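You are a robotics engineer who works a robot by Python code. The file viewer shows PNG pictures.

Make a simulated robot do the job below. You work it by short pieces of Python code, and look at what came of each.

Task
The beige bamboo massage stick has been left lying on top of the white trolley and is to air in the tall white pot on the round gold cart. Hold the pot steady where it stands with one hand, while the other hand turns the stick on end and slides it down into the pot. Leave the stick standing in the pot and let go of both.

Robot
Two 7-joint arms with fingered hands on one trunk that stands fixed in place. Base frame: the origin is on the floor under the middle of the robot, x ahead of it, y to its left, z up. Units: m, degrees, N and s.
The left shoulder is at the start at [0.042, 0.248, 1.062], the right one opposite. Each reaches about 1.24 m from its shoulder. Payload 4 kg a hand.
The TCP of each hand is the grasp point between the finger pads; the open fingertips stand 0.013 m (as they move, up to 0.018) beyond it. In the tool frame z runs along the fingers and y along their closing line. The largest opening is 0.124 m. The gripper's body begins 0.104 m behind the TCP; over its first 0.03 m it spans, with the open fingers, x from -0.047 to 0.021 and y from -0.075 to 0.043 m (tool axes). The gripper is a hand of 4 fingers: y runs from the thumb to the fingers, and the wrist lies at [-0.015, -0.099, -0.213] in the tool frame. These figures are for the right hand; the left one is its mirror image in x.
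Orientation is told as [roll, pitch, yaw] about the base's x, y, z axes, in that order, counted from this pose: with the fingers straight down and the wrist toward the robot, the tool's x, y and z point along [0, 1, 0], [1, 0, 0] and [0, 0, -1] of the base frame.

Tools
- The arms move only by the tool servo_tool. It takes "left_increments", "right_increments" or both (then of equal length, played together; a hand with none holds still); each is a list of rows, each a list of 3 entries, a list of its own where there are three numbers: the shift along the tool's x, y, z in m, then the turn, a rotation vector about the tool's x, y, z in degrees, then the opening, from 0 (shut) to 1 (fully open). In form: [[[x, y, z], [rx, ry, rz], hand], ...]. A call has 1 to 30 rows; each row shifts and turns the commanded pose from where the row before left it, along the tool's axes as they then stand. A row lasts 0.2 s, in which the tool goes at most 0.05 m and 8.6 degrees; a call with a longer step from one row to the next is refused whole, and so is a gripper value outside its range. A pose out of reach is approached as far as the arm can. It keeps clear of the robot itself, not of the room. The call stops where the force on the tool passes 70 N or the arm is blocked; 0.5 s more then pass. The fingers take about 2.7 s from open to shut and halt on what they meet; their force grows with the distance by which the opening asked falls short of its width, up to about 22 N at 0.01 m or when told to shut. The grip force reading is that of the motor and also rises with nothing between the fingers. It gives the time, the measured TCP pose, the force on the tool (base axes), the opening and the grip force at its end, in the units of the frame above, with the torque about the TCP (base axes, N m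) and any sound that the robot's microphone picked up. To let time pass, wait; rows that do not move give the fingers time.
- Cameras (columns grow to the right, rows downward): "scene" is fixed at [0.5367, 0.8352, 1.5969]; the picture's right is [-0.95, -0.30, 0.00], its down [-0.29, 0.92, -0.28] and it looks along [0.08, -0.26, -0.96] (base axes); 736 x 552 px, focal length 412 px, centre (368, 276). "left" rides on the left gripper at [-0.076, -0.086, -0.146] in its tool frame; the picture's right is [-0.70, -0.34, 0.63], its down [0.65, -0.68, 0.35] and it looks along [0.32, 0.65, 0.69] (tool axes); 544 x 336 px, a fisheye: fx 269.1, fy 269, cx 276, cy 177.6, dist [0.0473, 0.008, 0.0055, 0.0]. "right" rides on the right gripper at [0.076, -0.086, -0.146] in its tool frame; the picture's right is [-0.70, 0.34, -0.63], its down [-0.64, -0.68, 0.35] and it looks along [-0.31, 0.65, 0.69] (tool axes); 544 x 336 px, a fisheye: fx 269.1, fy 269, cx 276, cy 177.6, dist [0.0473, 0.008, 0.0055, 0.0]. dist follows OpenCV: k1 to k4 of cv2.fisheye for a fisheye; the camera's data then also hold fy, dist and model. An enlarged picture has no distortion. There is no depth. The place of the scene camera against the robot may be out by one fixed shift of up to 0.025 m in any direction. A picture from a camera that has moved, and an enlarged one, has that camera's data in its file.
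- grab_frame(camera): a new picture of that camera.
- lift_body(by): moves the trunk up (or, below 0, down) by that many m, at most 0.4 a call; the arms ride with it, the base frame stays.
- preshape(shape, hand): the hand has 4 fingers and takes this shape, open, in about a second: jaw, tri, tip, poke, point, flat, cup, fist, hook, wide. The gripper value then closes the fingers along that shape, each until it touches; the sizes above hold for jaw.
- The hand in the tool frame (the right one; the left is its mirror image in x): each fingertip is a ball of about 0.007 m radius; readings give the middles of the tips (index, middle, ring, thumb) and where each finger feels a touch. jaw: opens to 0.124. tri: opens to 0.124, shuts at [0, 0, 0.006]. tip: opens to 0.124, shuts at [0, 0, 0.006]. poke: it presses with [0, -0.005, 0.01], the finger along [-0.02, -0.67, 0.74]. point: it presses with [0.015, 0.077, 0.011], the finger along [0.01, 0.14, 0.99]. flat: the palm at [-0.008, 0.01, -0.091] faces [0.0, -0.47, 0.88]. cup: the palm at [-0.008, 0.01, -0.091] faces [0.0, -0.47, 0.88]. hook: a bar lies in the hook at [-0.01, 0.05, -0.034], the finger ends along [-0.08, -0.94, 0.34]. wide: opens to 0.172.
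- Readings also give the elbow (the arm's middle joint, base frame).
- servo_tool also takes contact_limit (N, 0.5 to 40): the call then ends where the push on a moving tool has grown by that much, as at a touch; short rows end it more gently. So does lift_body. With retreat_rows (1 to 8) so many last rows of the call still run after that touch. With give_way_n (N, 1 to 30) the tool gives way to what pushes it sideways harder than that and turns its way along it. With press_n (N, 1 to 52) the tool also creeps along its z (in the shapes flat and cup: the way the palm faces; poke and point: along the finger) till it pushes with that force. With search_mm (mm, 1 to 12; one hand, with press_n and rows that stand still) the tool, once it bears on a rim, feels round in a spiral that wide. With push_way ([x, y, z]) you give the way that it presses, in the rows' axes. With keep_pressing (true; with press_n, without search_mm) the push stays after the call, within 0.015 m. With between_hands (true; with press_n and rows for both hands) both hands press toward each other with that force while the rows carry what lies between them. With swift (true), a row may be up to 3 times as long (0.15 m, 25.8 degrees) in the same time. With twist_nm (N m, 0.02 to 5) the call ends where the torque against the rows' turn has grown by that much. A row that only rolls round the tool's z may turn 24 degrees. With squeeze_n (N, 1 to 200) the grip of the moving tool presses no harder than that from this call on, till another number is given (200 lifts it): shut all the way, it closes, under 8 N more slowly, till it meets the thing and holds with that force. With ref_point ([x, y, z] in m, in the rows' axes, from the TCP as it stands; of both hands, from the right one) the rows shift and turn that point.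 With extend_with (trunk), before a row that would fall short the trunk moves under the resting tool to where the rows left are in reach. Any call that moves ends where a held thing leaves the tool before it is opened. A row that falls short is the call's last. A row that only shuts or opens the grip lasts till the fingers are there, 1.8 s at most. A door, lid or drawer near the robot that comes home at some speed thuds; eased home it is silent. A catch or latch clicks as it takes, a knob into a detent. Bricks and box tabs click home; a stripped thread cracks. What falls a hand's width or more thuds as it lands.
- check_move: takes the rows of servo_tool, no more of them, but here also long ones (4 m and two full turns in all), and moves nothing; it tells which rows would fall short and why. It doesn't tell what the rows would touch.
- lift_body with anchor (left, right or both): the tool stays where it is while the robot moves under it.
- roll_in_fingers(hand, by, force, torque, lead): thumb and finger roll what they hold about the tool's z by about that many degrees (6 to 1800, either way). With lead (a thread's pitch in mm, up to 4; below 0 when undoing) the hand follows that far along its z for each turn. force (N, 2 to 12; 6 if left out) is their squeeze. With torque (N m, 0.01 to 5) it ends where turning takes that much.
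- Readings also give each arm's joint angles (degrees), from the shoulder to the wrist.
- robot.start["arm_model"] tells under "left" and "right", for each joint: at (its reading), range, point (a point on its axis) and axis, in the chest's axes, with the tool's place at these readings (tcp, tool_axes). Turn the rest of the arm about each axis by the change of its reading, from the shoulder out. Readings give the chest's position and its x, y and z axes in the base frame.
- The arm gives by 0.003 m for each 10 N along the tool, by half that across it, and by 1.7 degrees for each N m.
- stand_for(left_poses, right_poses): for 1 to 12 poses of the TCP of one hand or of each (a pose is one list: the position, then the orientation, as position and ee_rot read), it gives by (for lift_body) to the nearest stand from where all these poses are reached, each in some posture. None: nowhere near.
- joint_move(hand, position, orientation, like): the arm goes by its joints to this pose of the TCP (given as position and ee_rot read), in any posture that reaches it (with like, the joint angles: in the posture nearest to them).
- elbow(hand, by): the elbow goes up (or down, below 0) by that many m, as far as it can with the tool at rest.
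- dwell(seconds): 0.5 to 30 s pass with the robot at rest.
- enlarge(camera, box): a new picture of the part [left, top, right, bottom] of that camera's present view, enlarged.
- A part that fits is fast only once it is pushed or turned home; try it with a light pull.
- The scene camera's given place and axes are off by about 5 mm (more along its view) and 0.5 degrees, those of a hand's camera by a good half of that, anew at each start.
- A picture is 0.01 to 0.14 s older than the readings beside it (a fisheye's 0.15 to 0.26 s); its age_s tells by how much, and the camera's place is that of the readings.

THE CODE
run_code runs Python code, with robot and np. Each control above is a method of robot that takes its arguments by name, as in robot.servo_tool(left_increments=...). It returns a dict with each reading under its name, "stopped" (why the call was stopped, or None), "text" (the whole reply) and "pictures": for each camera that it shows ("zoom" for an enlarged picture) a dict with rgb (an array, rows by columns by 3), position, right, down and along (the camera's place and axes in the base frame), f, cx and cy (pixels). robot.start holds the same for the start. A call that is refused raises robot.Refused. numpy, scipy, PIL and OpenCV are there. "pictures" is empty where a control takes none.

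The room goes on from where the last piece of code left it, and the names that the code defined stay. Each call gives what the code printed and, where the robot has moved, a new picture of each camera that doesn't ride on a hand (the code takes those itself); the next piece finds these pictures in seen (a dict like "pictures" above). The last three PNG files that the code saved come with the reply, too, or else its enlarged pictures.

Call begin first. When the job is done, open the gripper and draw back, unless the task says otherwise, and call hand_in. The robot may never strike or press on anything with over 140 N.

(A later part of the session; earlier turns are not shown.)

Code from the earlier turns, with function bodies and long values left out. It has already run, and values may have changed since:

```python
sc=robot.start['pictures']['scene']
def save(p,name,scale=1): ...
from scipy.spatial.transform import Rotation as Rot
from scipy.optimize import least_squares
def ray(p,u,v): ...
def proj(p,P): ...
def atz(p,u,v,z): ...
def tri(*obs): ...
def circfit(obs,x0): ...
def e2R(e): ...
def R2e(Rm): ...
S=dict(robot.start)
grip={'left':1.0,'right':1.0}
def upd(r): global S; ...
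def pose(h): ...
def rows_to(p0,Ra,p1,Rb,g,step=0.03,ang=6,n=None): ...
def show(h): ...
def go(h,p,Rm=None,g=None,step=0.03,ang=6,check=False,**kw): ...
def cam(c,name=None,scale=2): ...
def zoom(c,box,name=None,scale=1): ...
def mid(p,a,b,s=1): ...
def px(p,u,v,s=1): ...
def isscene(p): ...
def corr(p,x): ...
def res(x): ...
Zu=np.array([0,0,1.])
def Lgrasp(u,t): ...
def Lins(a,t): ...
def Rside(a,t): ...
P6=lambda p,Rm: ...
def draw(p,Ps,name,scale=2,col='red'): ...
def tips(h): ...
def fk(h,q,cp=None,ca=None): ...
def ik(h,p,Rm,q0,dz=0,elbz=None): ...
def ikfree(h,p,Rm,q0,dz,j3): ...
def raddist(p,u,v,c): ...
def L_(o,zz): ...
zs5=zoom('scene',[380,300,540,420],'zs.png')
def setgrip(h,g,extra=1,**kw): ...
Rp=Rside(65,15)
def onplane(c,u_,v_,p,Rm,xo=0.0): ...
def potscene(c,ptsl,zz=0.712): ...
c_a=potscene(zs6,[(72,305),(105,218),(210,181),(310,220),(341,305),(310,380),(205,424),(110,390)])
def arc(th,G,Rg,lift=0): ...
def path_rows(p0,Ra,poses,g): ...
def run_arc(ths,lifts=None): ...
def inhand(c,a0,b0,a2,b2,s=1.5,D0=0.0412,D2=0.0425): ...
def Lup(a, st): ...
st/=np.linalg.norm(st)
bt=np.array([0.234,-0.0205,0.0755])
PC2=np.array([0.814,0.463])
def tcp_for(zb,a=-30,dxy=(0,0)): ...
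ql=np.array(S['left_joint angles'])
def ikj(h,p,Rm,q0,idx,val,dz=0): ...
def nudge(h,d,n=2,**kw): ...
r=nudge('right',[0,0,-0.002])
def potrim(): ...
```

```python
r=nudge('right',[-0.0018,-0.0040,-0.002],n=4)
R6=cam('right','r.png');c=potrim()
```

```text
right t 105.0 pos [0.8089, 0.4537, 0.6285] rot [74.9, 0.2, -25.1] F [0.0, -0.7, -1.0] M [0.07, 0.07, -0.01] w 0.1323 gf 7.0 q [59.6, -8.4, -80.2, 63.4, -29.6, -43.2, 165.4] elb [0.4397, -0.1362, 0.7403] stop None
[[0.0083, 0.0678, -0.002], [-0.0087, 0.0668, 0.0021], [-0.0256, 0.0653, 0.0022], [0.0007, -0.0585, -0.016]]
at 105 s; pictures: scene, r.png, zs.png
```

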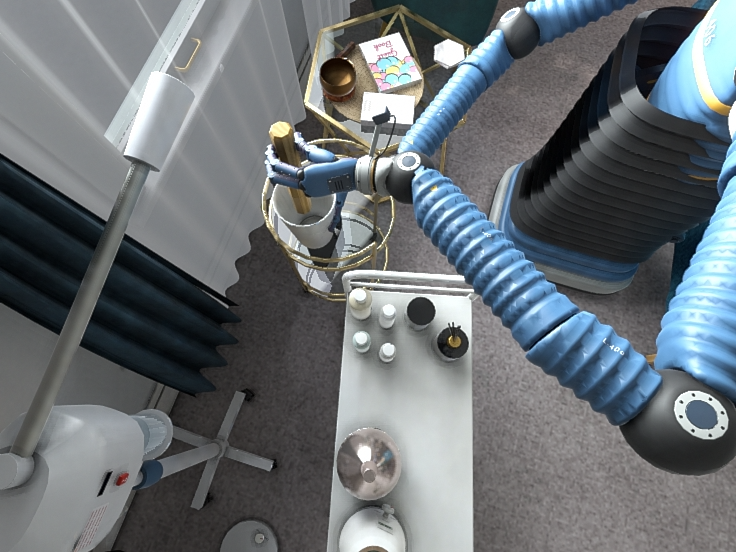

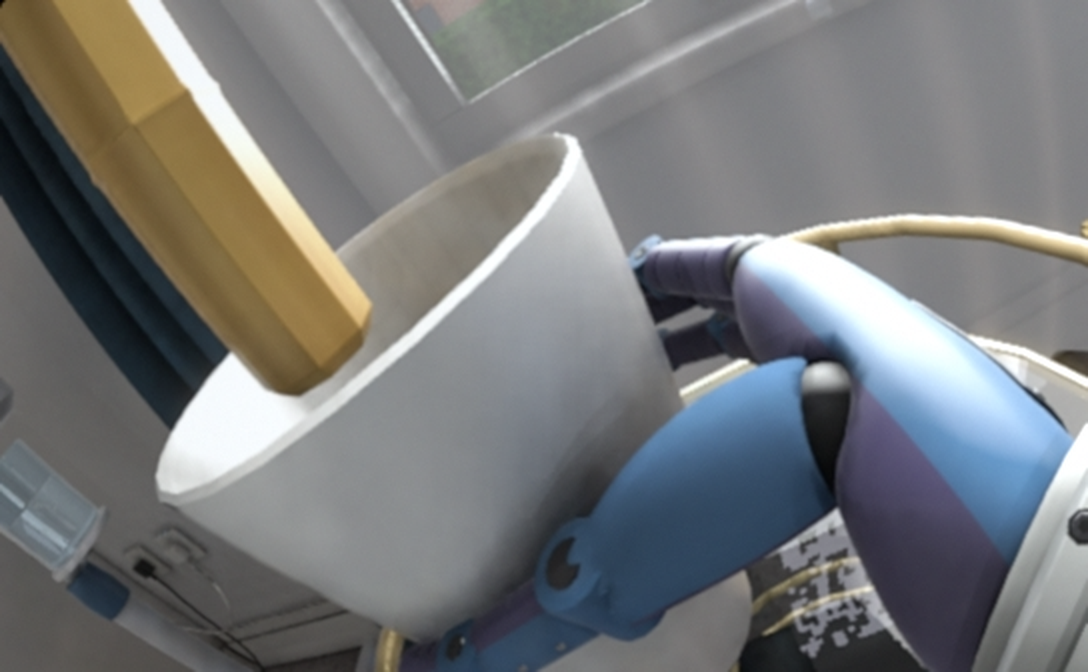

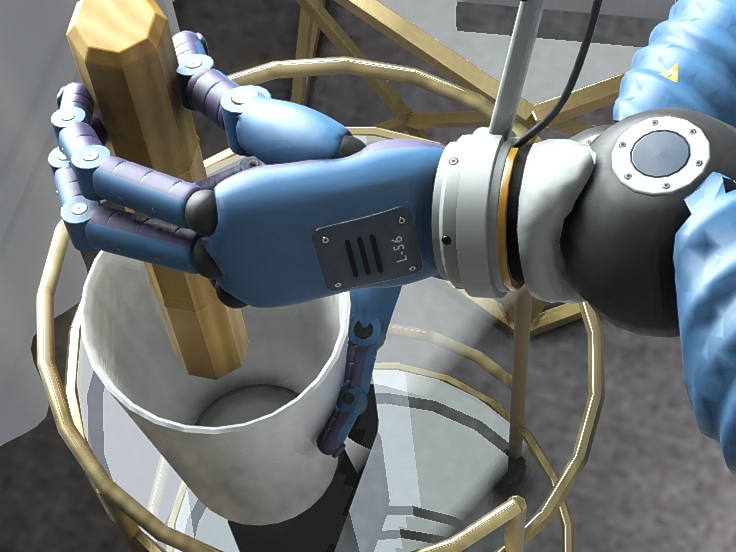

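```python
def segd(a,b,c,d):
    t=np.linspace(0,1,60)[:,None];A=a+(b-a)*t;B=c+(d-c)*t
    return np.min(np.linalg.norm(A[:,None]-B[None],axis=2))
hA=np.array([0.36,0.525,0.72]);hB=atz(sc,347,274,0.72);print(hB,atz(sc,484,283,0.72))
reedA=np.array([0.385,0.662,0.67]);reedB=np.array([0.41,0.658,0.80])
b1=atz(sc,359,296,0.75);print(b1)
for a in (-10,-20,-30,-40):
    print('heading',a)
    for zb in (0.75,0.51):
      q=np.array([28,57,-30,110,-9,-50,145.])
      for j3 in (-25,-40,-55,-70):
        q,c,J=ikj('left',*tcp_for(zb,a),q,2,j3)
        print('  ',zb,q.round(),J[3].round(2),J[5].round(2),'handle %.3f reeds %.3f'%(min(segd(J[3],J[5],hA,hB),segd(J[4],J[5],hA,hB))-0.06,segd(J[3],J[5],reedA,reedB)-0.065), 'rcam %.3f'%(np.linalg.norm(J[5]-R6['position'])-0.08))
```

```text
[0.6588 0.6047 0.72  ] [0.3642 0.5329 0.72  ]
[0.6152 0.6508 0.75  ]
heading -10
   0.75 [ 45.  57. -25. 120.   1. -78. 136.] [0.24 0.68 0.84] [0.59 0.4  1.04] handle 0.129 reeds 0.063 rcam 0.231
   0.75 [ 55.  65. -40. 120.   4. -77. 146.] [0.24 0.71 0.91] [0.59 0.4  1.04] handle 0.184 reeds 0.101 rcam 0.231
   0.75 [ 67.  69. -55. 120.   5. -77. 153.] [0.24 0.72 0.96] [0.59 0.4  1.04] handle 0.217 reeds 0.133 rcam 0.231
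   0.75 [ 79.  71. -70. 120.   7. -76. 158.] [0.24 0.73 1.  ] [0.59 0.4  1.04] handle 0.239 reeds 0.159 rcam 0.231
   0.51 [ 25.  50. -25. 112. -21. -63. 149.] [0.17 0.64 0.73] [0.59 0.4  0.8 ] handle -0.027 reeds 0.068 rcam 0.030
   0.51 [ 34.  58. -40. 112. -19. -67. 160.] [0.19 0.68 0.8 ] [0.59 0.4  0.8 ] handle 0.011 reeds 0.043 rcam 0.030
   0.51 [ 45.  63. -55. 112. -17. -70. 168.] [0.21 0.7  0.86] [0.59 0.4  0.8 ] handle 0.036 reeds 0.032 rcam 0.030
   0.51 [ 57.  66. -70. 112. -16. -71. 174.] [0.23 0.71 0.9 ] [0.59 0.4  0.8 ] handle 0.053 reeds 0.035 rcam 0.030
heading -20
   0.75 [ 43.  63. -25. 119.   9. -65. 136.] [0.21 0.71 0.87] [0.58 0.44 1.04] handle 0.168 reeds 0.088 rcam 0.238
   0.75 [ 54.  70. -40. 119.   9. -63. 145.] [0.2  0.73 0.94] [0.58 0.44 1.04] handle 0.209 reeds 0.123 rcam 0.238
   0.75 [ 66.  73. -55. 119.   9. -62. 151.] [0.2  0.74 0.98] [0.58 0.44 1.04] handle 0.232 reeds 0.148 rcam 0.238
   0.75 [ 79.  75. -70. 119.   9. -62. 156.] [0.2  0.74 1.01] [0.58 0.44 1.04] handle 0.246 reeds 0.166 rcam 0.238
   0.51 [ 24.  55. -25. 111. -16. -51. 149.] [0.15 0.67 0.77] [0.58 0.44 0.8 ] handle -0.004 reeds 0.045 rcam 0.050
   0.51 [ 33.  63. -40. 111. -17. -54. 161.] [0.17 0.7  0.83] [0.58 0.44 0.8 ] handle 0.023 reeds 0.027 rcam 0.050
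   0.51 [ 44.  67. -55. 111. -17. -56. 169.] [0.19 0.72 0.88] [0.58 0.44 0.8 ] handle 0.039 reeds 0.024 rcam 0.050
   0.51 [ 56.  70. -70. 111. -17. -58. 175.] [0.21 0.72 0.92] [0.58 0.44 0.8 ] handle 0.050 reeds 0.030 rcam 0.050
heading -30
   0.75 [ 42.  68. -25. 117.  17. -51. 133.] [0.18 0.73 0.9 ] [0.58 0.48 1.04] handle 0.198 reeds 0.107 rcam 0.249
   0.75 [ 53.  74. -40. 117.  15. -49. 142.] [0.18 0.74 0.96] [0.58 0.48 1.04] handle 0.227 reeds 0.136 rcam 0.249
   0.75 [ 66.  77. -55. 117.  13. -48. 148.] [0.18 0.75 0.99] [0.58 0.48 1.04] handle 0.242 reeds 0.155 rcam 0.249
   0.75 [ 79.  78. -70. 117.  12. -47. 153.] [0.18 0.75 1.02] [0.58 0.48 1.04] handle 0.251 reeds 0.169 rcam 0.249
   0.51 [ 23.  59. -25. 109. -11. -38. 149.] [0.14 0.69 0.8 ] [0.58 0.48 0.8 ] handle 0.010 reeds 0.020 rcam 0.074
   0.51 [ 33.  66. -40. 109. -16. -40. 162.] [0.16 0.72 0.86] [0.58 0.48 0.8 ] handle 0.027 reeds 0.010 rcam 0.074
   0.51 [ 44.  70. -55. 109. -19. -42. 171.] [0.18 0.73 0.9 ] [0.58 0.48 0.8 ] handle 0.037 reeds 0.012 rcam 0.074
   0.51 [ 56.  72. -70. 109. -21. -44. 177.] [0.19 0.73 0.94] [0.58 0.48 0.8 ] handle 0.043 reeds 0.020 rcam 0.074
heading -40
   0.75 [ 42.  71. -25. 114.  28. -38. 125.] [0.17 0.74 0.92] [0.59 0.52 1.04] handle 0.217 reeds 0.118 rcam 0.262
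   0.75 [ 53.  76. -40. 114.  24. -35. 135.] [0.16 0.75 0.97] [0.59 0.52 1.04] handle 0.238 reeds 0.142 rcam 0.262
   0.75 [ 65.  79. -55. 114.  21. -33. 141.] [0.16 0.75 1.  ] [0.59 0.52 1.04] handle 0.248 reeds 0.158 rcam 0.262
   0.75 [ 79.  80. -70. 114.  18. -33. 146.] [0.16 0.76 1.03] [0.59 0.52 1.04] handle 0.253 reeds 0.168 rcam 0.262
   0.51 [ 23.  62. -25. 106.  -5. -25. 144.] [0.14 0.7  0.82] [0.59 0.52 0.8 ] handle 0.016 reeds -0.005 rcam 0.100
   0.51 [ 33.  69. -40. 106. -16. -26. 162.] [0.15 0.72 0.87] [0.59 0.52 0.8 ] handle 0.025 reeds -0.009 rcam 0.100
   0.51 [ 44.  72. -55. 106. -22. -28. 174.] [0.17 0.73 0.92] [0.59 0.52 0.8 ] handle 0.030 reeds -0.001 rcam 0.100
   0.51 [ 56.  74. -70. 106. -27. -30. 182.] [0.18 0.74 0.95] [0.59 0.52 0.8 ] handle 0.032 reeds 0.008 rcam 0.100
at 105 s; pictures: none, as the robot has not moved
```

```python
def tcp_lean(zb,a,lean,roll=0,dxy=(0,0)):
    Rm=Lup(a,st);H=np.array([np.cos(np.radians(a)),np.sin(np.radians(a)),0])
    Q=Rot.from_rotvec(np.cross(Zu,H)*np.radians(lean)+H*np.radians(roll)).as_matrix();Rm=Q@Rm
    return np.r_[PC2+np.array(dxy),zb]-Rm@bt,Rm
hA=np.array([0.364,0.533,0.725]);hB=np.array([0.659,0.605,0.725])
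for dz in (0,0.1,0.18):
  for lean in (0,3,12):
    for a in (-10,-20):
        q=np.array([40,65,-50,110,-15,-60,160.])
        q,c,J=ikj('left',*tcp_lean(0.51,a,lean),q,6,165,dz)
        print(dz,lean,a,q.round(),J[3].round(2),J[5].round(2),'handle %.3f reeds %.3f'%(segd(J[3],J[5],hA,hB)-0.06,segd(J[3],J[5],reedA,reedB)-0.065), 'rcam %.3f'%(np.linalg.norm(J[5]-R6['position'])-0.08))
  p,Rm=pose('right');print('right',ikj('right',p,Rm,np.array(S['right_joint angles']),6,160,dz)[0].round())
```

```text
0 0 -10 [ 41.  62. -50. 112. -18. -69. 165.] [0.21 0.69 0.84] [0.59 0.4  0.8 ] handle 0.032 reeds 0.033 rcam 0.030
0 0 -20 [ 38.  65. -47. 111. -17. -55. 165.] [0.18 0.71 0.86] [0.58 0.44 0.8 ] handle 0.033 reeds 0.024 rcam 0.050
0 3 -10 [ 50.  63. -59. 111. -13. -70. 165.] [0.23 0.7  0.87] [0.6  0.4  0.81] handle 0.051 reeds 0.030 rcam 0.024
0 3 -20 [ 48.  67. -58. 110. -13. -57. 165.] [0.21 0.71 0.89] [0.59 0.44 0.81] handle 0.052 reeds 0.025 rcam 0.042
0 12 -10 [ 75.  63. -86. 106.   1. -71. 165.] [0.29 0.69 0.95] [0.65 0.39 0.83] handle 0.105 reeds 0.064 rcam 0.019
0 12 -20 [ 80.  65. -92. 106.  -0. -59. 165.] [0.28 0.71 0.97] [0.64 0.42 0.83] handle 0.104 reeds 0.070 rcam 0.030
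right [ 55. -10. -74.  62. -32. -40. 160.]
0.1 0 -10 [ 28.  53. -40. 105. -28. -62. 165.] [0.18 0.65 0.86] [0.59 0.4  0.8 ] handle 0.041 reeds 0.065 rcam 0.030
0.1 0 -20 [ 26.  56. -37. 104. -28. -49. 165.] [0.16 0.67 0.87] [0.58 0.44 0.8 ] handle 0.040 reeds 0.050 rcam 0.050
0.1 3 -10 [ 35.  55. -47. 104. -23. -64. 165.] [0.2  0.66 0.88] [0.6  0.4  0.81] handle 0.060 reeds 0.058 rcam 0.024
0.1 3 -20 [ 33.  59. -46. 103. -23. -52. 165.] [0.19 0.68 0.9 ] [0.59 0.44 0.81] handle 0.058 reeds 0.048 rcam 0.042
0.1 12 -10 [ 58.  58. -72. 100.  -9. -68. 165.] [0.28 0.67 0.96] [0.65 0.39 0.83] handle 0.112 reeds 0.080 rcam 0.019
0.1 12 -20 [ 60.  61. -76. 100. -10. -56. 165.] [0.27 0.69 0.99] [0.64 0.42 0.83] handle 0.109 reeds 0.082 rcam 0.030
right [ 41. -19. -50.  48. -62. -23. 160.]
0.18 0 -10 [ 21.  45. -32.  97. -38. -55. 165.] [0.15 0.6  0.87] [0.59 0.4  0.8 ] handle 0.052 reeds 0.099 rcam 0.030
0.18 0 -20 [ 19.  47. -30.  97. -37. -42. 165.] [0.14 0.62 0.88] [0.58 0.44 0.8 ] handle 0.049 reeds 0.078 rcam 0.050
0.18 3 -10 [ 27.  48. -40.  97. -32. -58. 165.] [0.18 0.62 0.9 ] [0.6  0.4  0.81] handle 0.070 reeds 0.088 rcam 0.024
0.18 3 -20 [ 25.  51. -38.  96. -32. -46. 165.] [0.17 0.64 0.91] [0.59 0.44 0.81] handle 0.066 reeds 0.073 rcam 0.042
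0.18 12 -10 [ 46.  53. -63.  93. -16. -63. 165.] [0.26 0.64 0.98] [0.65 0.39 0.83] handle 0.121 reeds 0.099 rcam 0.019
0.18 12 -20 [ 47.  56. -65.  93. -18. -52. 165.] [0.25 0.66 1.  ] [0.64 0.42 0.83] handle 0.115 reeds 0.096 rcam 0.030
right [ 36. -28. -26.  39. -90. -11. 163.]
at 105 s; pictures: none, as the robot has not moved
```

```python
p,Rm=pose('left')
r=go('left',[0.80,0.468,1.04],Lup(-30,st),step=0.015,ang=2)
r=go('left',[0.64,0.60,1.08],Lup(-30,st),step=0.018,ang=2);print(r.get('left_touch'));show('right');print(r.get('right_touch'))
p,Rm=pose('left');q=np.array(S['left_joint angles'])
for j3 in (60,40,20,0,-20,-40):
    q,c,J=ikj('left',p,Rm,q,2,j3);print(q.round(),round(c,3),J[3].round(2))
```

```text
left t 107.1 pos [0.7981, 0.469, 1.0407] rot [-72.9, -5.4, 58.5] F [0.7, 0.1, -1.8] M [-0.05, 0.0, 0.01] w 0.0386 gf 22.0 q [-48.2, 101.1, 56.7, 119.0, 15.0, -45.8, 160.5] elb [0.1596, 0.7506, 1.1165] stop None
left t 109.9 pos [0.6392, 0.6001, 1.0775] rot [-73.0, -5.4, 58.5] F [-0.6, -0.9, -2.5] M [-0.03, 0.0, 0.01] w 0.0393 gf 21.7 q [-43.4, 74.6, 67.5, 126.1, 40.3, -40.2, 123.3] elb [-0.0318, 0.759, 0.9829] stop None
[[-0.0081, 0.0265, 0.0058], [0.0092, 0.0261, 0.0047], None, [-0.0021, -0.0107, -0.011]]
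right t 109.9 pos [0.8094, 0.4539, 0.6288] rot [74.9, -0.2, -25.1] F [0.2, 0.0, -5.0] M [-0.03, -0.05, -0.04] w 0.1297 gf 5.7 q [59.5, -8.5, -80.5, 62.9, -29.8, -43.0, 165.9] elb [0.4397, -0.1344, 0.7439] stop None
[[0.0078, 0.0676, -0.0021], [-0.0092, 0.0658, 0.002], [-0.0243, 0.064, 0.0024], [0.0006, -0.0593, -0.0138]]
[-35.  73.  60. 126.  41. -41. 120.] 0.0 [-0.03  0.76  0.96]
[ -4.  64.  40. 126.  45. -52. 105.] 0.0 [0.02 0.73 0.85]
[ 18.  48.  33. 125.  43. -67.  89.] 3.63 [0.12 0.65 0.74]
[ 18.  51.  30. 125.  41. -67.  92.] 20.69 [0.13 0.66 0.75]
[ 19.  54.  27. 125.  39. -67.  96.] 51.374 [0.12 0.68 0.77]
[ 19.  59.  22. 124.  37. -66. 104.] 94.852 [0.12 0.7  0.82]
at 110 s; pictures: scene
```

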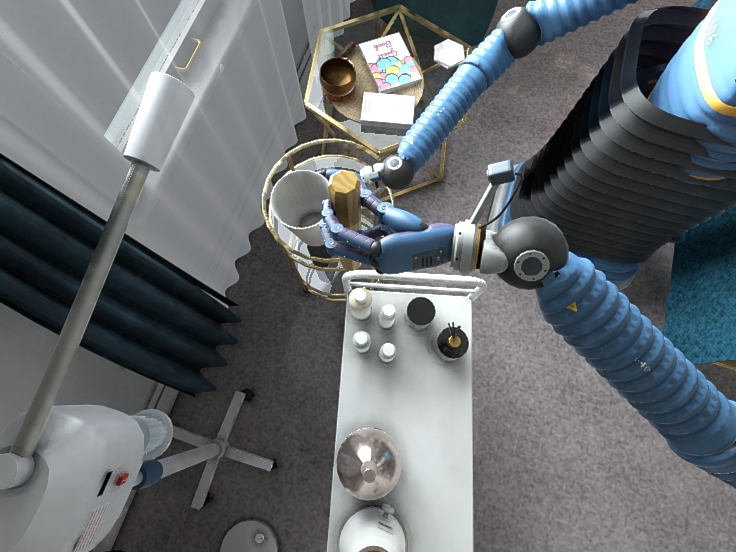

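```python
R6=cam('right','r.png');c=potrim()
zlb=zoom('left',[200,180,500,336],'zl.png',1.5)
print(r['text'])
```

```text
clock: 109.9
left_position: [0.6392, 0.6001, 1.0775]
left_ee_rot: [-73.0, -5.4, 58.5]
left_force: [-0.6, -0.9, -2.5]
left_moment: [-0.03, 0.0, 0.01]
left_gripper_width: 0.0393
left_grip_force: 21.7
left_shape: tri
left_fingertips: [[-0.0078, 0.0297, 0.0062], [0.0088, 0.0296, 0.005], [0.0236, -0.0053, -0.0801], [0.0018, -0.0248, 0.0074]]
left_touch: [[-0.0081, 0.0265, 0.0058], [0.0092, 0.0261, 0.0047], -, [-0.0021, -0.0107, -0.011]]
left_joint angles: [-43.4, 74.6, 67.5, 126.1, 40.3, -40.2, 123.3]
left_elbow: [-0.0318, 0.759, 0.9829]
right_position: [0.8094, 0.4539, 0.6288]
right_ee_rot: [74.9, -0.2, -25.1]
right_force: [0.2, 0.0, -5.0]
right_moment: [-0.03, -0.05, -0.04]
right_gripper_width: 0.1297
right_grip_force: 5.7
right_shape: wide
right_fingertips: [[0.0081, 0.0717, 0.0032], [-0.0104, 0.0725, 0.0032], [-0.0262, 0.0696, 0.001], [-0.0009, -0.0703, 0.0007]]
right_touch: [[0.0078, 0.0676, -0.0021], [-0.0092, 0.0658, 0.002], [-0.0243, 0.064, 0.0024], [0.0006, -0.0593, -0.0138]]
right_joint angles: [59.5, -8.5, -80.5, 62.9, -29.8, -43.0, 165.9]
right_elbow: [0.4397, -0.1344, 0.7439]
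left joints allow a turn about the tool's z of: [360.0, -100.0]
trunk travel left (down, up): [-0.225, 0.253]
chest position: [0.0068, 0.0063, 1.0645]
chest axes: [[0.9874, -0.0011, -0.1582], [0.0001, 1.0, -0.0063], [0.1582, 0.0062, 0.9874]]
at 110 s; pictures: r.png, zs.png, zl.png
```

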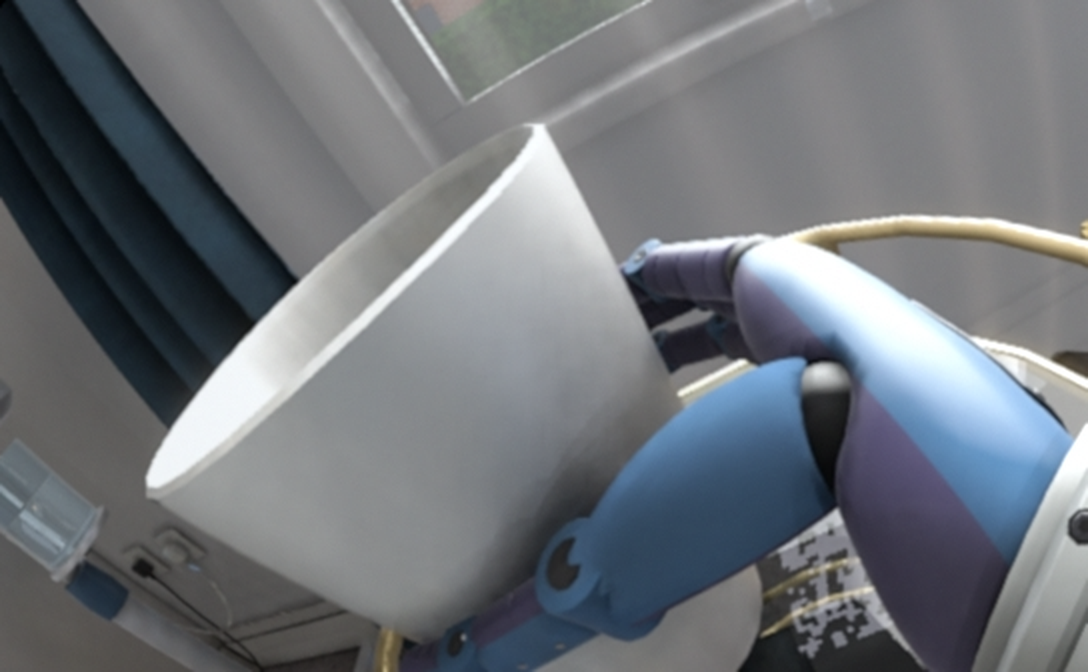

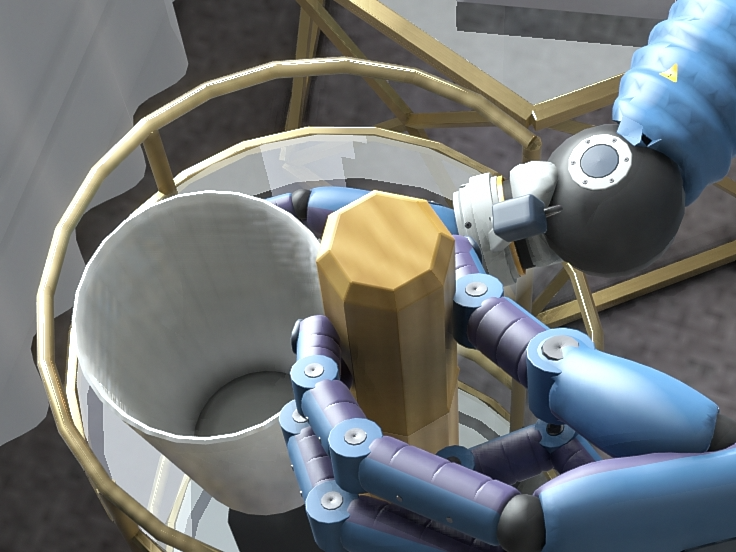

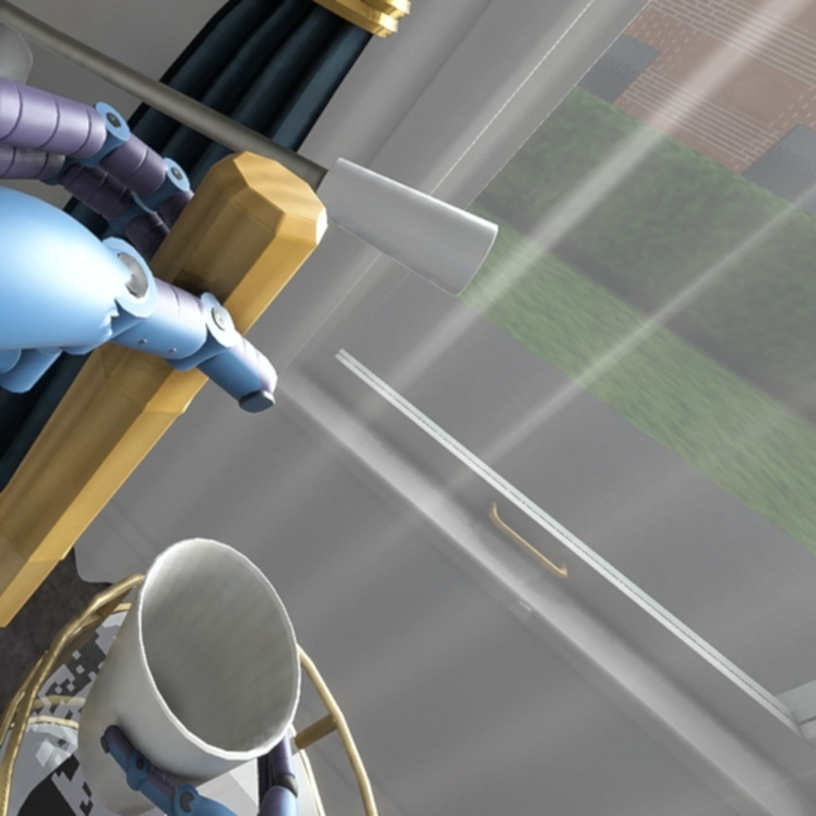

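```python
for i in range(4):
    r=nudge('right',[-0.0006,-0.0014,-0.002],n=2)
    if S['right_force'][2]>-1.5: break
r=setgrip('right',0.775,extra=3)
r=setgrip('right',0.82,extra=3)
upd(robot.dwell(seconds=0.7))
R6=cam('right','r.png');c=potrim()
zlb=zoom('left',[200,230,420,336],'zl.png',1.5)
```

```text
right t 111.0 pos [0.8081, 0.4526, 0.6267] rot [74.9, -0.2, -25.1] F [0.4, 0.0, -4.3] M [0.03, -0.08, 0.02] w 0.131 gf 7.5 q [59.4, -8.4, -80.5, 63.0, -30.1, -43.0, 166.0] elb [0.4435, -0.1378, 0.7423] stop None
[[0.0075, 0.0682, -0.0019], [-0.0093, 0.0661, 0.0015], [-0.0245, 0.0635, 0.0019], [0.0019, -0.0585, -0.0153]]
right t 112.1 pos [0.8077, 0.4521, 0.6239] rot [74.9, -0.2, -25.1] F [0.4, -0.9, -1.3] M [0.01, -0.01, 0.0] w 0.1306 gf 6.7 q [59.1, -8.2, -80.5, 63.3, -30.3, -43.1, 166.1] elb [0.4386, -0.1406, 0.7403] stop None
[[0.008, 0.0689, -0.0019], [-0.0098, 0.0658, 0.0034], [-0.0248, 0.0626, 0.0018], [0.0025, -0.0587, -0.015]]
right t 113.4 pos [0.8074, 0.4529, 0.624] rot [74.9, 0.0, -25.1] F [0.1, 0.1, -1.4] M [0.02, 0.06, 0.04] w 0.1337 gf 0.0 q [59.1, -8.3, -80.5, 63.2, -30.2, -42.9, 166.0] elb [0.4386, -0.1406, 0.7403] stop None
[[0.0079, 0.0741, 0.0009], [-0.0097, 0.0727, 0.0015], [-0.026, 0.0698, 0.0005], [0.0001, -0.0696, 0.0001]] [[0.0085, 0.0684, -0.0033], [-0.0091, 0.0659, 0.0019], None, [0.0009, -0.0589, -0.015]]
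right t 114.6 pos [0.8075, 0.4525, 0.6241] rot [74.9, -0.2, -25.1] F [0.7, -0.4, -0.3] M [-0.01, 0.01, -0.03] w 0.1418 gf 0.0 q [59.1, -8.3, -80.4, 63.2, -30.2, -43.0, 166.0] elb [0.4386, -0.1406, 0.7403] stop None
[[0.007, 0.0781, -0.0007], [-0.0105, 0.0774, -0.0005], [-0.0256, 0.0778, -0.0046], [0.0007, -0.0776, -0.0026]] None
at 115 s; pictures: scene, r.png, zs.png, zl.png
```

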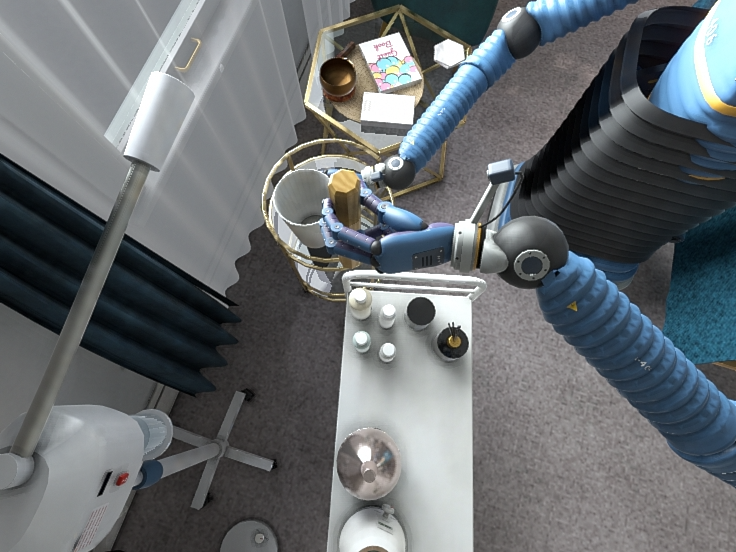

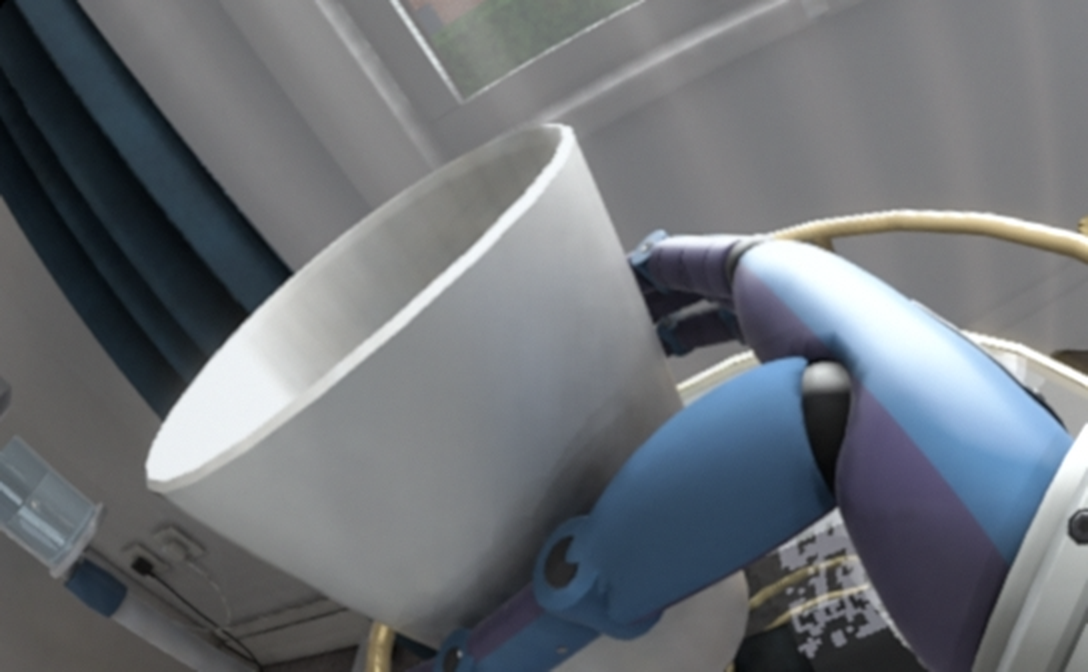

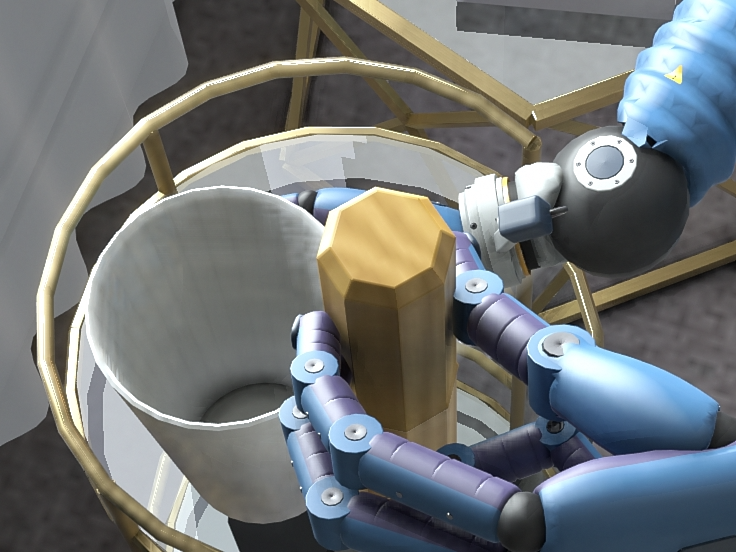

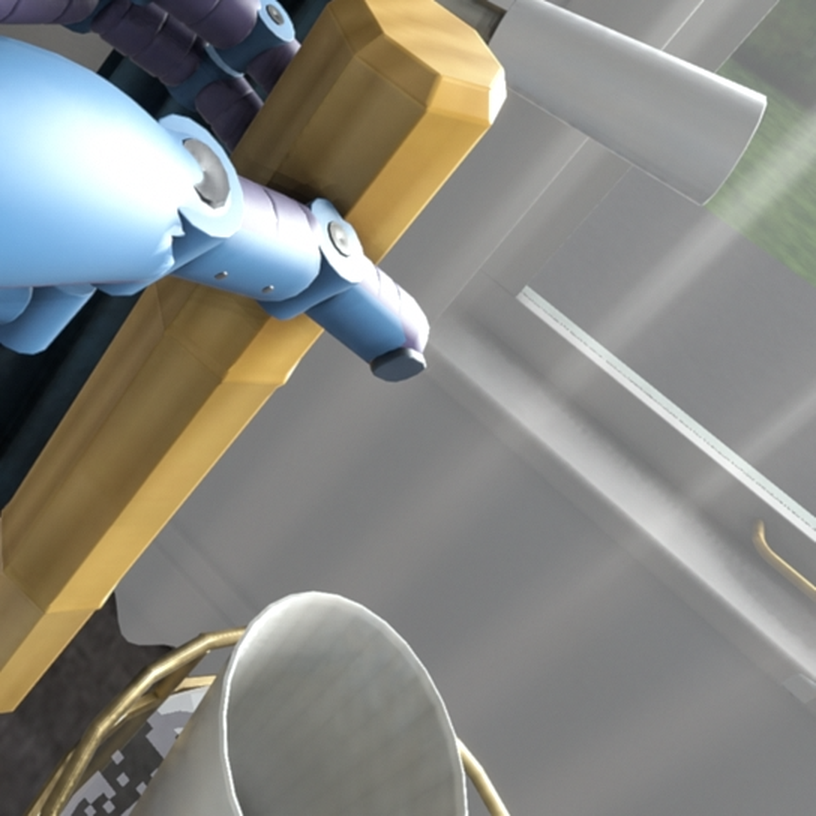

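```python
c_c=potscene(c,[(86,308),(119,222),(224,185),(219,428),(124,394)]);print(c_c-c_a)
PC2=np.array([0.8112,0.4578])
print([atz(zs5,a,b,0.80).round(3).tolist() for a,b in [(316,107),(336,103),(359,121),(368,121),(352,163)]])
r=upd(robot.elbow(hand='left',by=-0.2));show('left');print(r.get('left_touch'))
p1,R1_=tcp_lean(0.80,-18,2)
r=go('left',p1+[-0.02,0.012,0.0],R1_,step=0.015,ang=2);print(r.get('left_touch'));show('right');print(r.get('right_touch'))
```

```text
[-0.0072 -0.0001 -0.0007]
[[0.427, 0.661, 0.8], [0.419, 0.656, 0.8], [0.408, 0.661, 0.8], [0.405, 0.66, 0.8], [0.407, 0.679, 0.8]]
left t 118.2 pos [0.6402, 0.5999, 1.0788] rot [-73.0, -5.4, 58.5] F [1.2, -0.5, -1.8] M [0.02, 0.01, 0.0] w 0.0399 gf 22.1 q [6.8, 57.1, 36.2, 126.0, 45.7, -59.1, 96.9] elb [0.0611, 0.6975, 0.7976] stop None
[[-0.0084, 0.0267, 0.0049], [0.0086, 0.0257, 0.0051], None, [-0.0028, -0.0112, -0.0099]]
left t 121.4 pos [0.7941, 0.4665, 1.0463] rot [-70.8, -5.5, 70.0] F [0.9, 0.0, -1.8] M [-0.03, 0.0, -0.01] w 0.0404 gf 22.1 q [40.9, 50.0, -8.3, 121.7, 11.4, -75.3, 115.9] elb [0.2495, 0.6426, 0.7924] stop None
[[-0.0077, 0.027, 0.0052], [0.0083, 0.026, 0.0048], None, [-0.0021, -0.0117, -0.0105]]
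right t 121.4 pos [0.8076, 0.4526, 0.6239] rot [74.9, -0.1, -25.1] F [-0.3, 1.6, 0.7] M [0.02, 0.02, -0.03] w 0.1419 gf 0.0 q [59.2, -8.3, -80.7, 63.2, -30.2, -43.1, 166.2] elb [0.4389, -0.1375, 0.7435] stop None
None
at 121 s; pictures: scene
```

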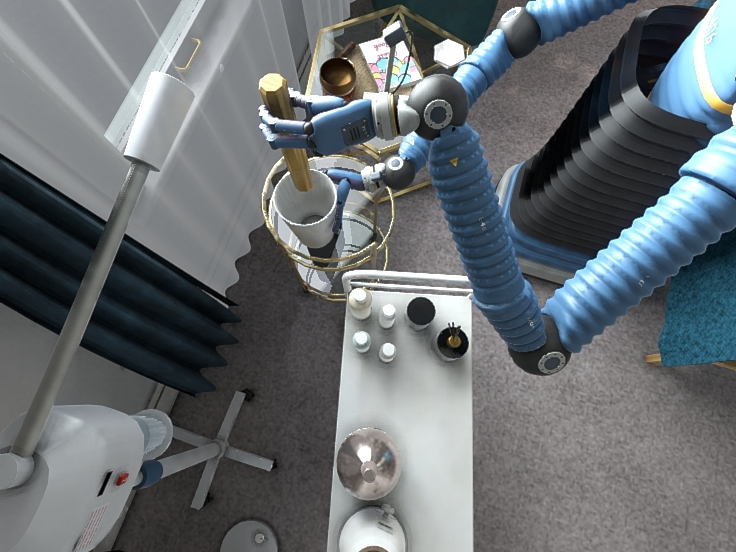

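```python
r=upd(robot.elbow(hand='left',by=0.18));show('left');print(r.get('left_touch'))
Tp=np.r_[PC2,0.634]-0.0035*Rp[:,1]-0.002*Rp[:,2]
r=go('right',Tp,Rp,step=0.003);print(r.get('right_touch'))
r=setgrip('right',0.775,extra=2,squeeze_n=6)
r=setgrip('right',0.72,extra=3,squeeze_n=6)
p,Rm=pose('right')
r=upd(robot.servo_tool(right_increments=[[[0,0,0],[0,0,0],grip['right']]]*6,press_n=3,push_way=(Rm.T@-Zu).tolist(),keep_pressing=True));print(r['text'])
R6=cam('right','r.png');c=potrim()
```

```text
left t 123.2 pos [0.7953, 0.4655, 1.0469] rot [-70.9, -5.4, 70.1] F [0.3, 0.7, -1.7] M [0.0, -0.02, -0.02] w 0.0402 gf 22.3 q [62.5, 72.0, -43.7, 121.7, 15.5, -69.0, 142.6] elb [0.2075, 0.7348, 0.974] stop None
[[-0.0078, 0.0261, 0.0045], [0.0093, 0.0264, 0.004], None, [-0.0014, -0.0108, -0.0114]]
right t 124.3 pos [0.8075, 0.4569, 0.6346] rot [74.9, -0.1, -25.2] F [-0.7, -1.0, -0.4] M [0.02, -0.05, -0.04] w 0.1398 gf 0.1 q [59.4, -8.7, -80.2, 63.3, -29.6, -43.4, 165.3] elb [0.4379, -0.1335, 0.7461] stop None
[None, None, None, [0.0047, -0.0436, -0.0481]]
right t 125.5 pos [0.8079, 0.4566, 0.6346] rot [74.9, -0.2, -25.3] F [0.4, -2.0, 0.6] M [0.02, -0.08, -0.02] w 0.1361 gf 6.1 q [59.4, -8.7, -80.2, 63.2, -29.8, -43.4, 165.4] elb [0.4379, -0.1335, 0.7461] stop None
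[[0.0085, 0.0747, 0.0013], [-0.0086, 0.0737, 0.0007], [-0.0255, 0.0721, -0.0015], [-0.0003, -0.0705, -0.0005]] [[0.0091, 0.0698, -0.0058], [-0.0083, 0.0682, 0.001], [-0.0255, 0.0649, 0.0002], [0.0043, -0.0444, -0.0461]]
right t 126.5 pos [0.8078, 0.4568, 0.6345] rot [74.9, -0.2, -25.2] F [0.8, -1.5, 0.7] M [-0.02, -0.13, -0.08] w 0.1356 gf 6.1 q [59.4, -8.7, -80.2, 63.2, -29.7, -43.4, 165.3] elb [0.4379, -0.1335, 0.7461] stop None
[[0.0077, 0.0744, 0.0017], [-0.0089, 0.0739, 0.0023], [-0.0261, 0.0709, 0.0004], [-0.0003, -0.0705, -0.0005]] [[0.0092, 0.0696, -0.0066], [-0.0079, 0.0678, 0.0002], [-0.025, 0.0658, 0.0016], [0.0048, -0.0454, -0.0467]]
clock: 127.9
left_position: [0.7959, 0.4658, 1.0468]
left_ee_rot: [-70.8, -5.5, 70.0]
left_force: [-0.2, 0.4, -2.6]
left_mean force: [0.06, 0.25, -2.3]
left_moment: [-0.04, 0.02, 0.01]
left_gripper_width: 0.0402
left_grip_force: 21.9
left_shape: tri
left_fingertips: [[-0.0082, 0.0296, 0.0063], [0.0084, 0.0305, 0.0059], [0.0236, -0.0053, -0.0801], [0.0006, -0.0227, 0.0077]]
left_touch: [[-0.0079, 0.0267, 0.0051], [0.0091, 0.0258, 0.0049], -, [-0.0022, -0.0114, -0.0111]]
left_joint angles: [62.5, 72.0, -43.6, 121.6, 15.6, -68.9, 142.5]
left_elbow: [0.2075, 0.7348, 0.974]
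right_position: [0.8076, 0.4573, 0.6337]
right_ee_rot: [74.9, -0.4, -25.2]
right_force: [0.6, -2.3, 4.5]
right_mean force: [0.47, -1.96, 1.99]
right_still pressing with: 3
right_moment: [-0.15, -0.15, 0.02]
right_gripper_width: 0.1342
right_grip_force: 6.5
right_shape: wide
right_fingertips: [[0.01, 0.0752, 0.0017], [-0.0089, 0.0739, 0.0023], [-0.0245, 0.0711, 0.0005], [0.0012, -0.0709, 0.0005]]
right_touch: [[0.01, 0.0694, -0.0064], [-0.0076, 0.0681, 0.0011], [-0.0245, 0.066, 0.0013], [0.0047, -0.0464, -0.0423]]
right_joint angles: [59.3, -8.8, -80.3, 63.1, -29.9, -43.3, 165.3]
right_elbow: [0.4383, -0.131, 0.7425]
right joints allow a turn about the tool's z of: [120.0, -30.0]
trunk travel left (down, up): [-0.225, 0.253]
chest position: [0.0077, 0.0059, 1.0677]
chest axes: [[0.9877, -0.0008, -0.1564], [0.0, 1.0, -0.005], [0.1564, 0.0049, 0.9877]]
at 128 s; pictures: scene, r.png, zs.png
```

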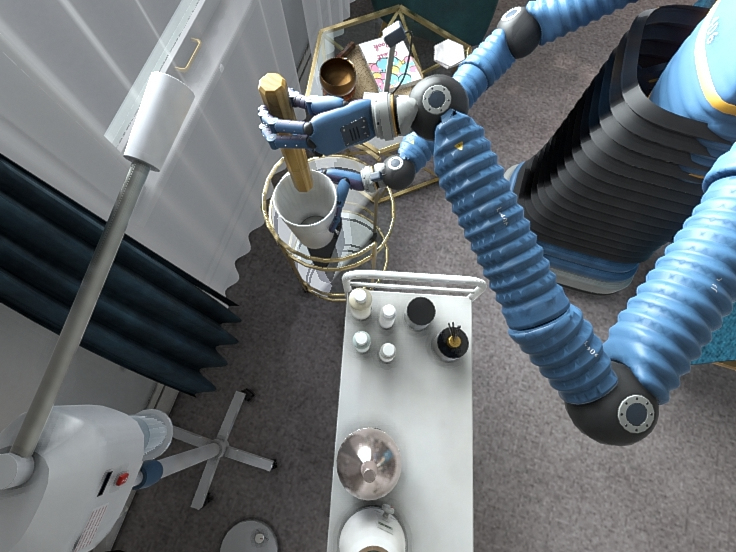

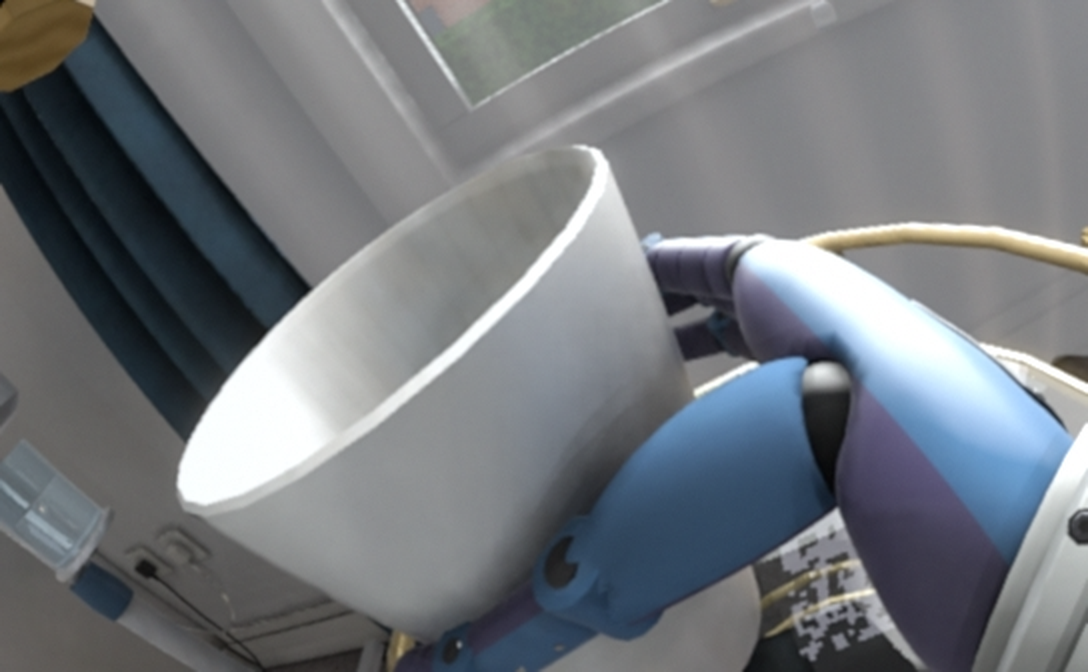

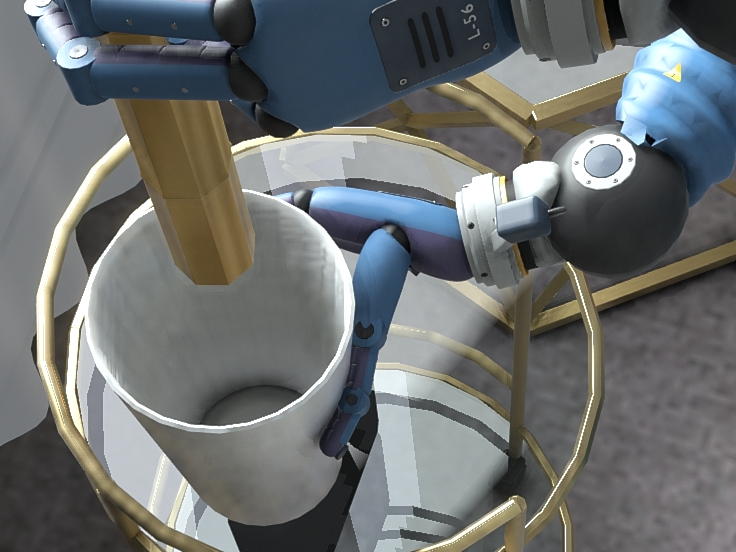

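```python
PC2=np.array([0.811,0.460])
def clear():
    p,Rm,J=fk('left',S['left_joint angles'])
    pr,Rr=pose('right');camr=pr+Rr@np.array([0.076,-0.086,-0.146])
    print('elbow',J[3].round(3),'wrist',J[5].round(3),'handle %.3f reeds %.3f rcam %.3f'%(segd(J[3],J[5],hA,hB)-0.06,segd(J[3],J[5],reedA,reedB)-0.065,np.linalg.norm(J[5]-camr)-0.08))
def status(r):
    print(r.get('left_touch'));show('right');print(r.get('right_touch'),r.get('right_still pressing with'));clear()
r=go('left',*tcp_lean(0.77,-18,2),step=0.012,ang=2)
p,Rm=pose('left')
print(robot.check_move(left_increments=path_rows(p,Rm,[tcp_lean(z_,-18,2) for z_ in np.arange(0.75,0.499,-0.02)],0.0))['text'])
r=go('left',*tcp_lean(0.62,-18,2),step=0.005,contact_limit=4);status(r)
R6=cam('right','r.png');zs10=zoom('scene',[240,100,640,400],'zs.png')
zlb=zoom('left',[150,150,430,336],'zl.png',1.5)
```

```text
left t 129.2 pos [0.8134, 0.4547, 1.0151] rot [-70.8, -5.5, 70.0] F [0.7, 0.0, -2.1] M [-0.04, 0.01, 0.0] w 0.0402 gf 21.8 q [60.6, 69.3, -44.4, 119.9, 11.9, -68.4, 143.4] elb [0.2226, 0.7268, 0.9523] stop None
every row is in reach
left fingertips at the last pose, as now bent (base frame): [[0.834, 0.479, 0.766], [0.83, 0.483, 0.75], [0.736, 0.477, 0.76], [0.816, 0.431, 0.752]]
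left t 135.5 pos [0.8165, 0.4561, 0.8695] rot [-70.9, -5.4, 70.0] F [0.1, 0.3, -2.3] M [-0.02, 0.0, 0.0] w 0.0393 gf 22.0 q [49.9, 68.3, -48.8, 117.1, -3.0, -62.8, 155.1] elb [0.2045, 0.7217, 0.9136] stop None
[[-0.0079, 0.0271, 0.0062], [0.0092, 0.0269, 0.0042], None, [-0.0018, -0.0109, -0.0111]]
right t 135.5 pos [0.8079, 0.4576, 0.6339] rot [75.0, -0.2, -25.3] F [2.5, -1.2, 2.9] M [-0.08, -0.13, -0.03] w 0.1352 gf 5.5 q [59.3, -8.8, -79.9, 63.4, -29.9, -43.5, 165.1] elb [0.4371, -0.1323, 0.7429] stop None
[[0.0095, 0.0702, -0.0054], [-0.0081, 0.0664, 0.0013], [-0.0239, 0.0657, 0.0017], [0.005, -0.0446, -0.0465]] 3
elbow [0.203 0.722 0.91 ] wrist [0.582 0.426 0.92 ] handle 0.131 reeds 0.073 rcam 0.124
at 136 s; pictures: scene, r.png, zs.png, zl.png
```

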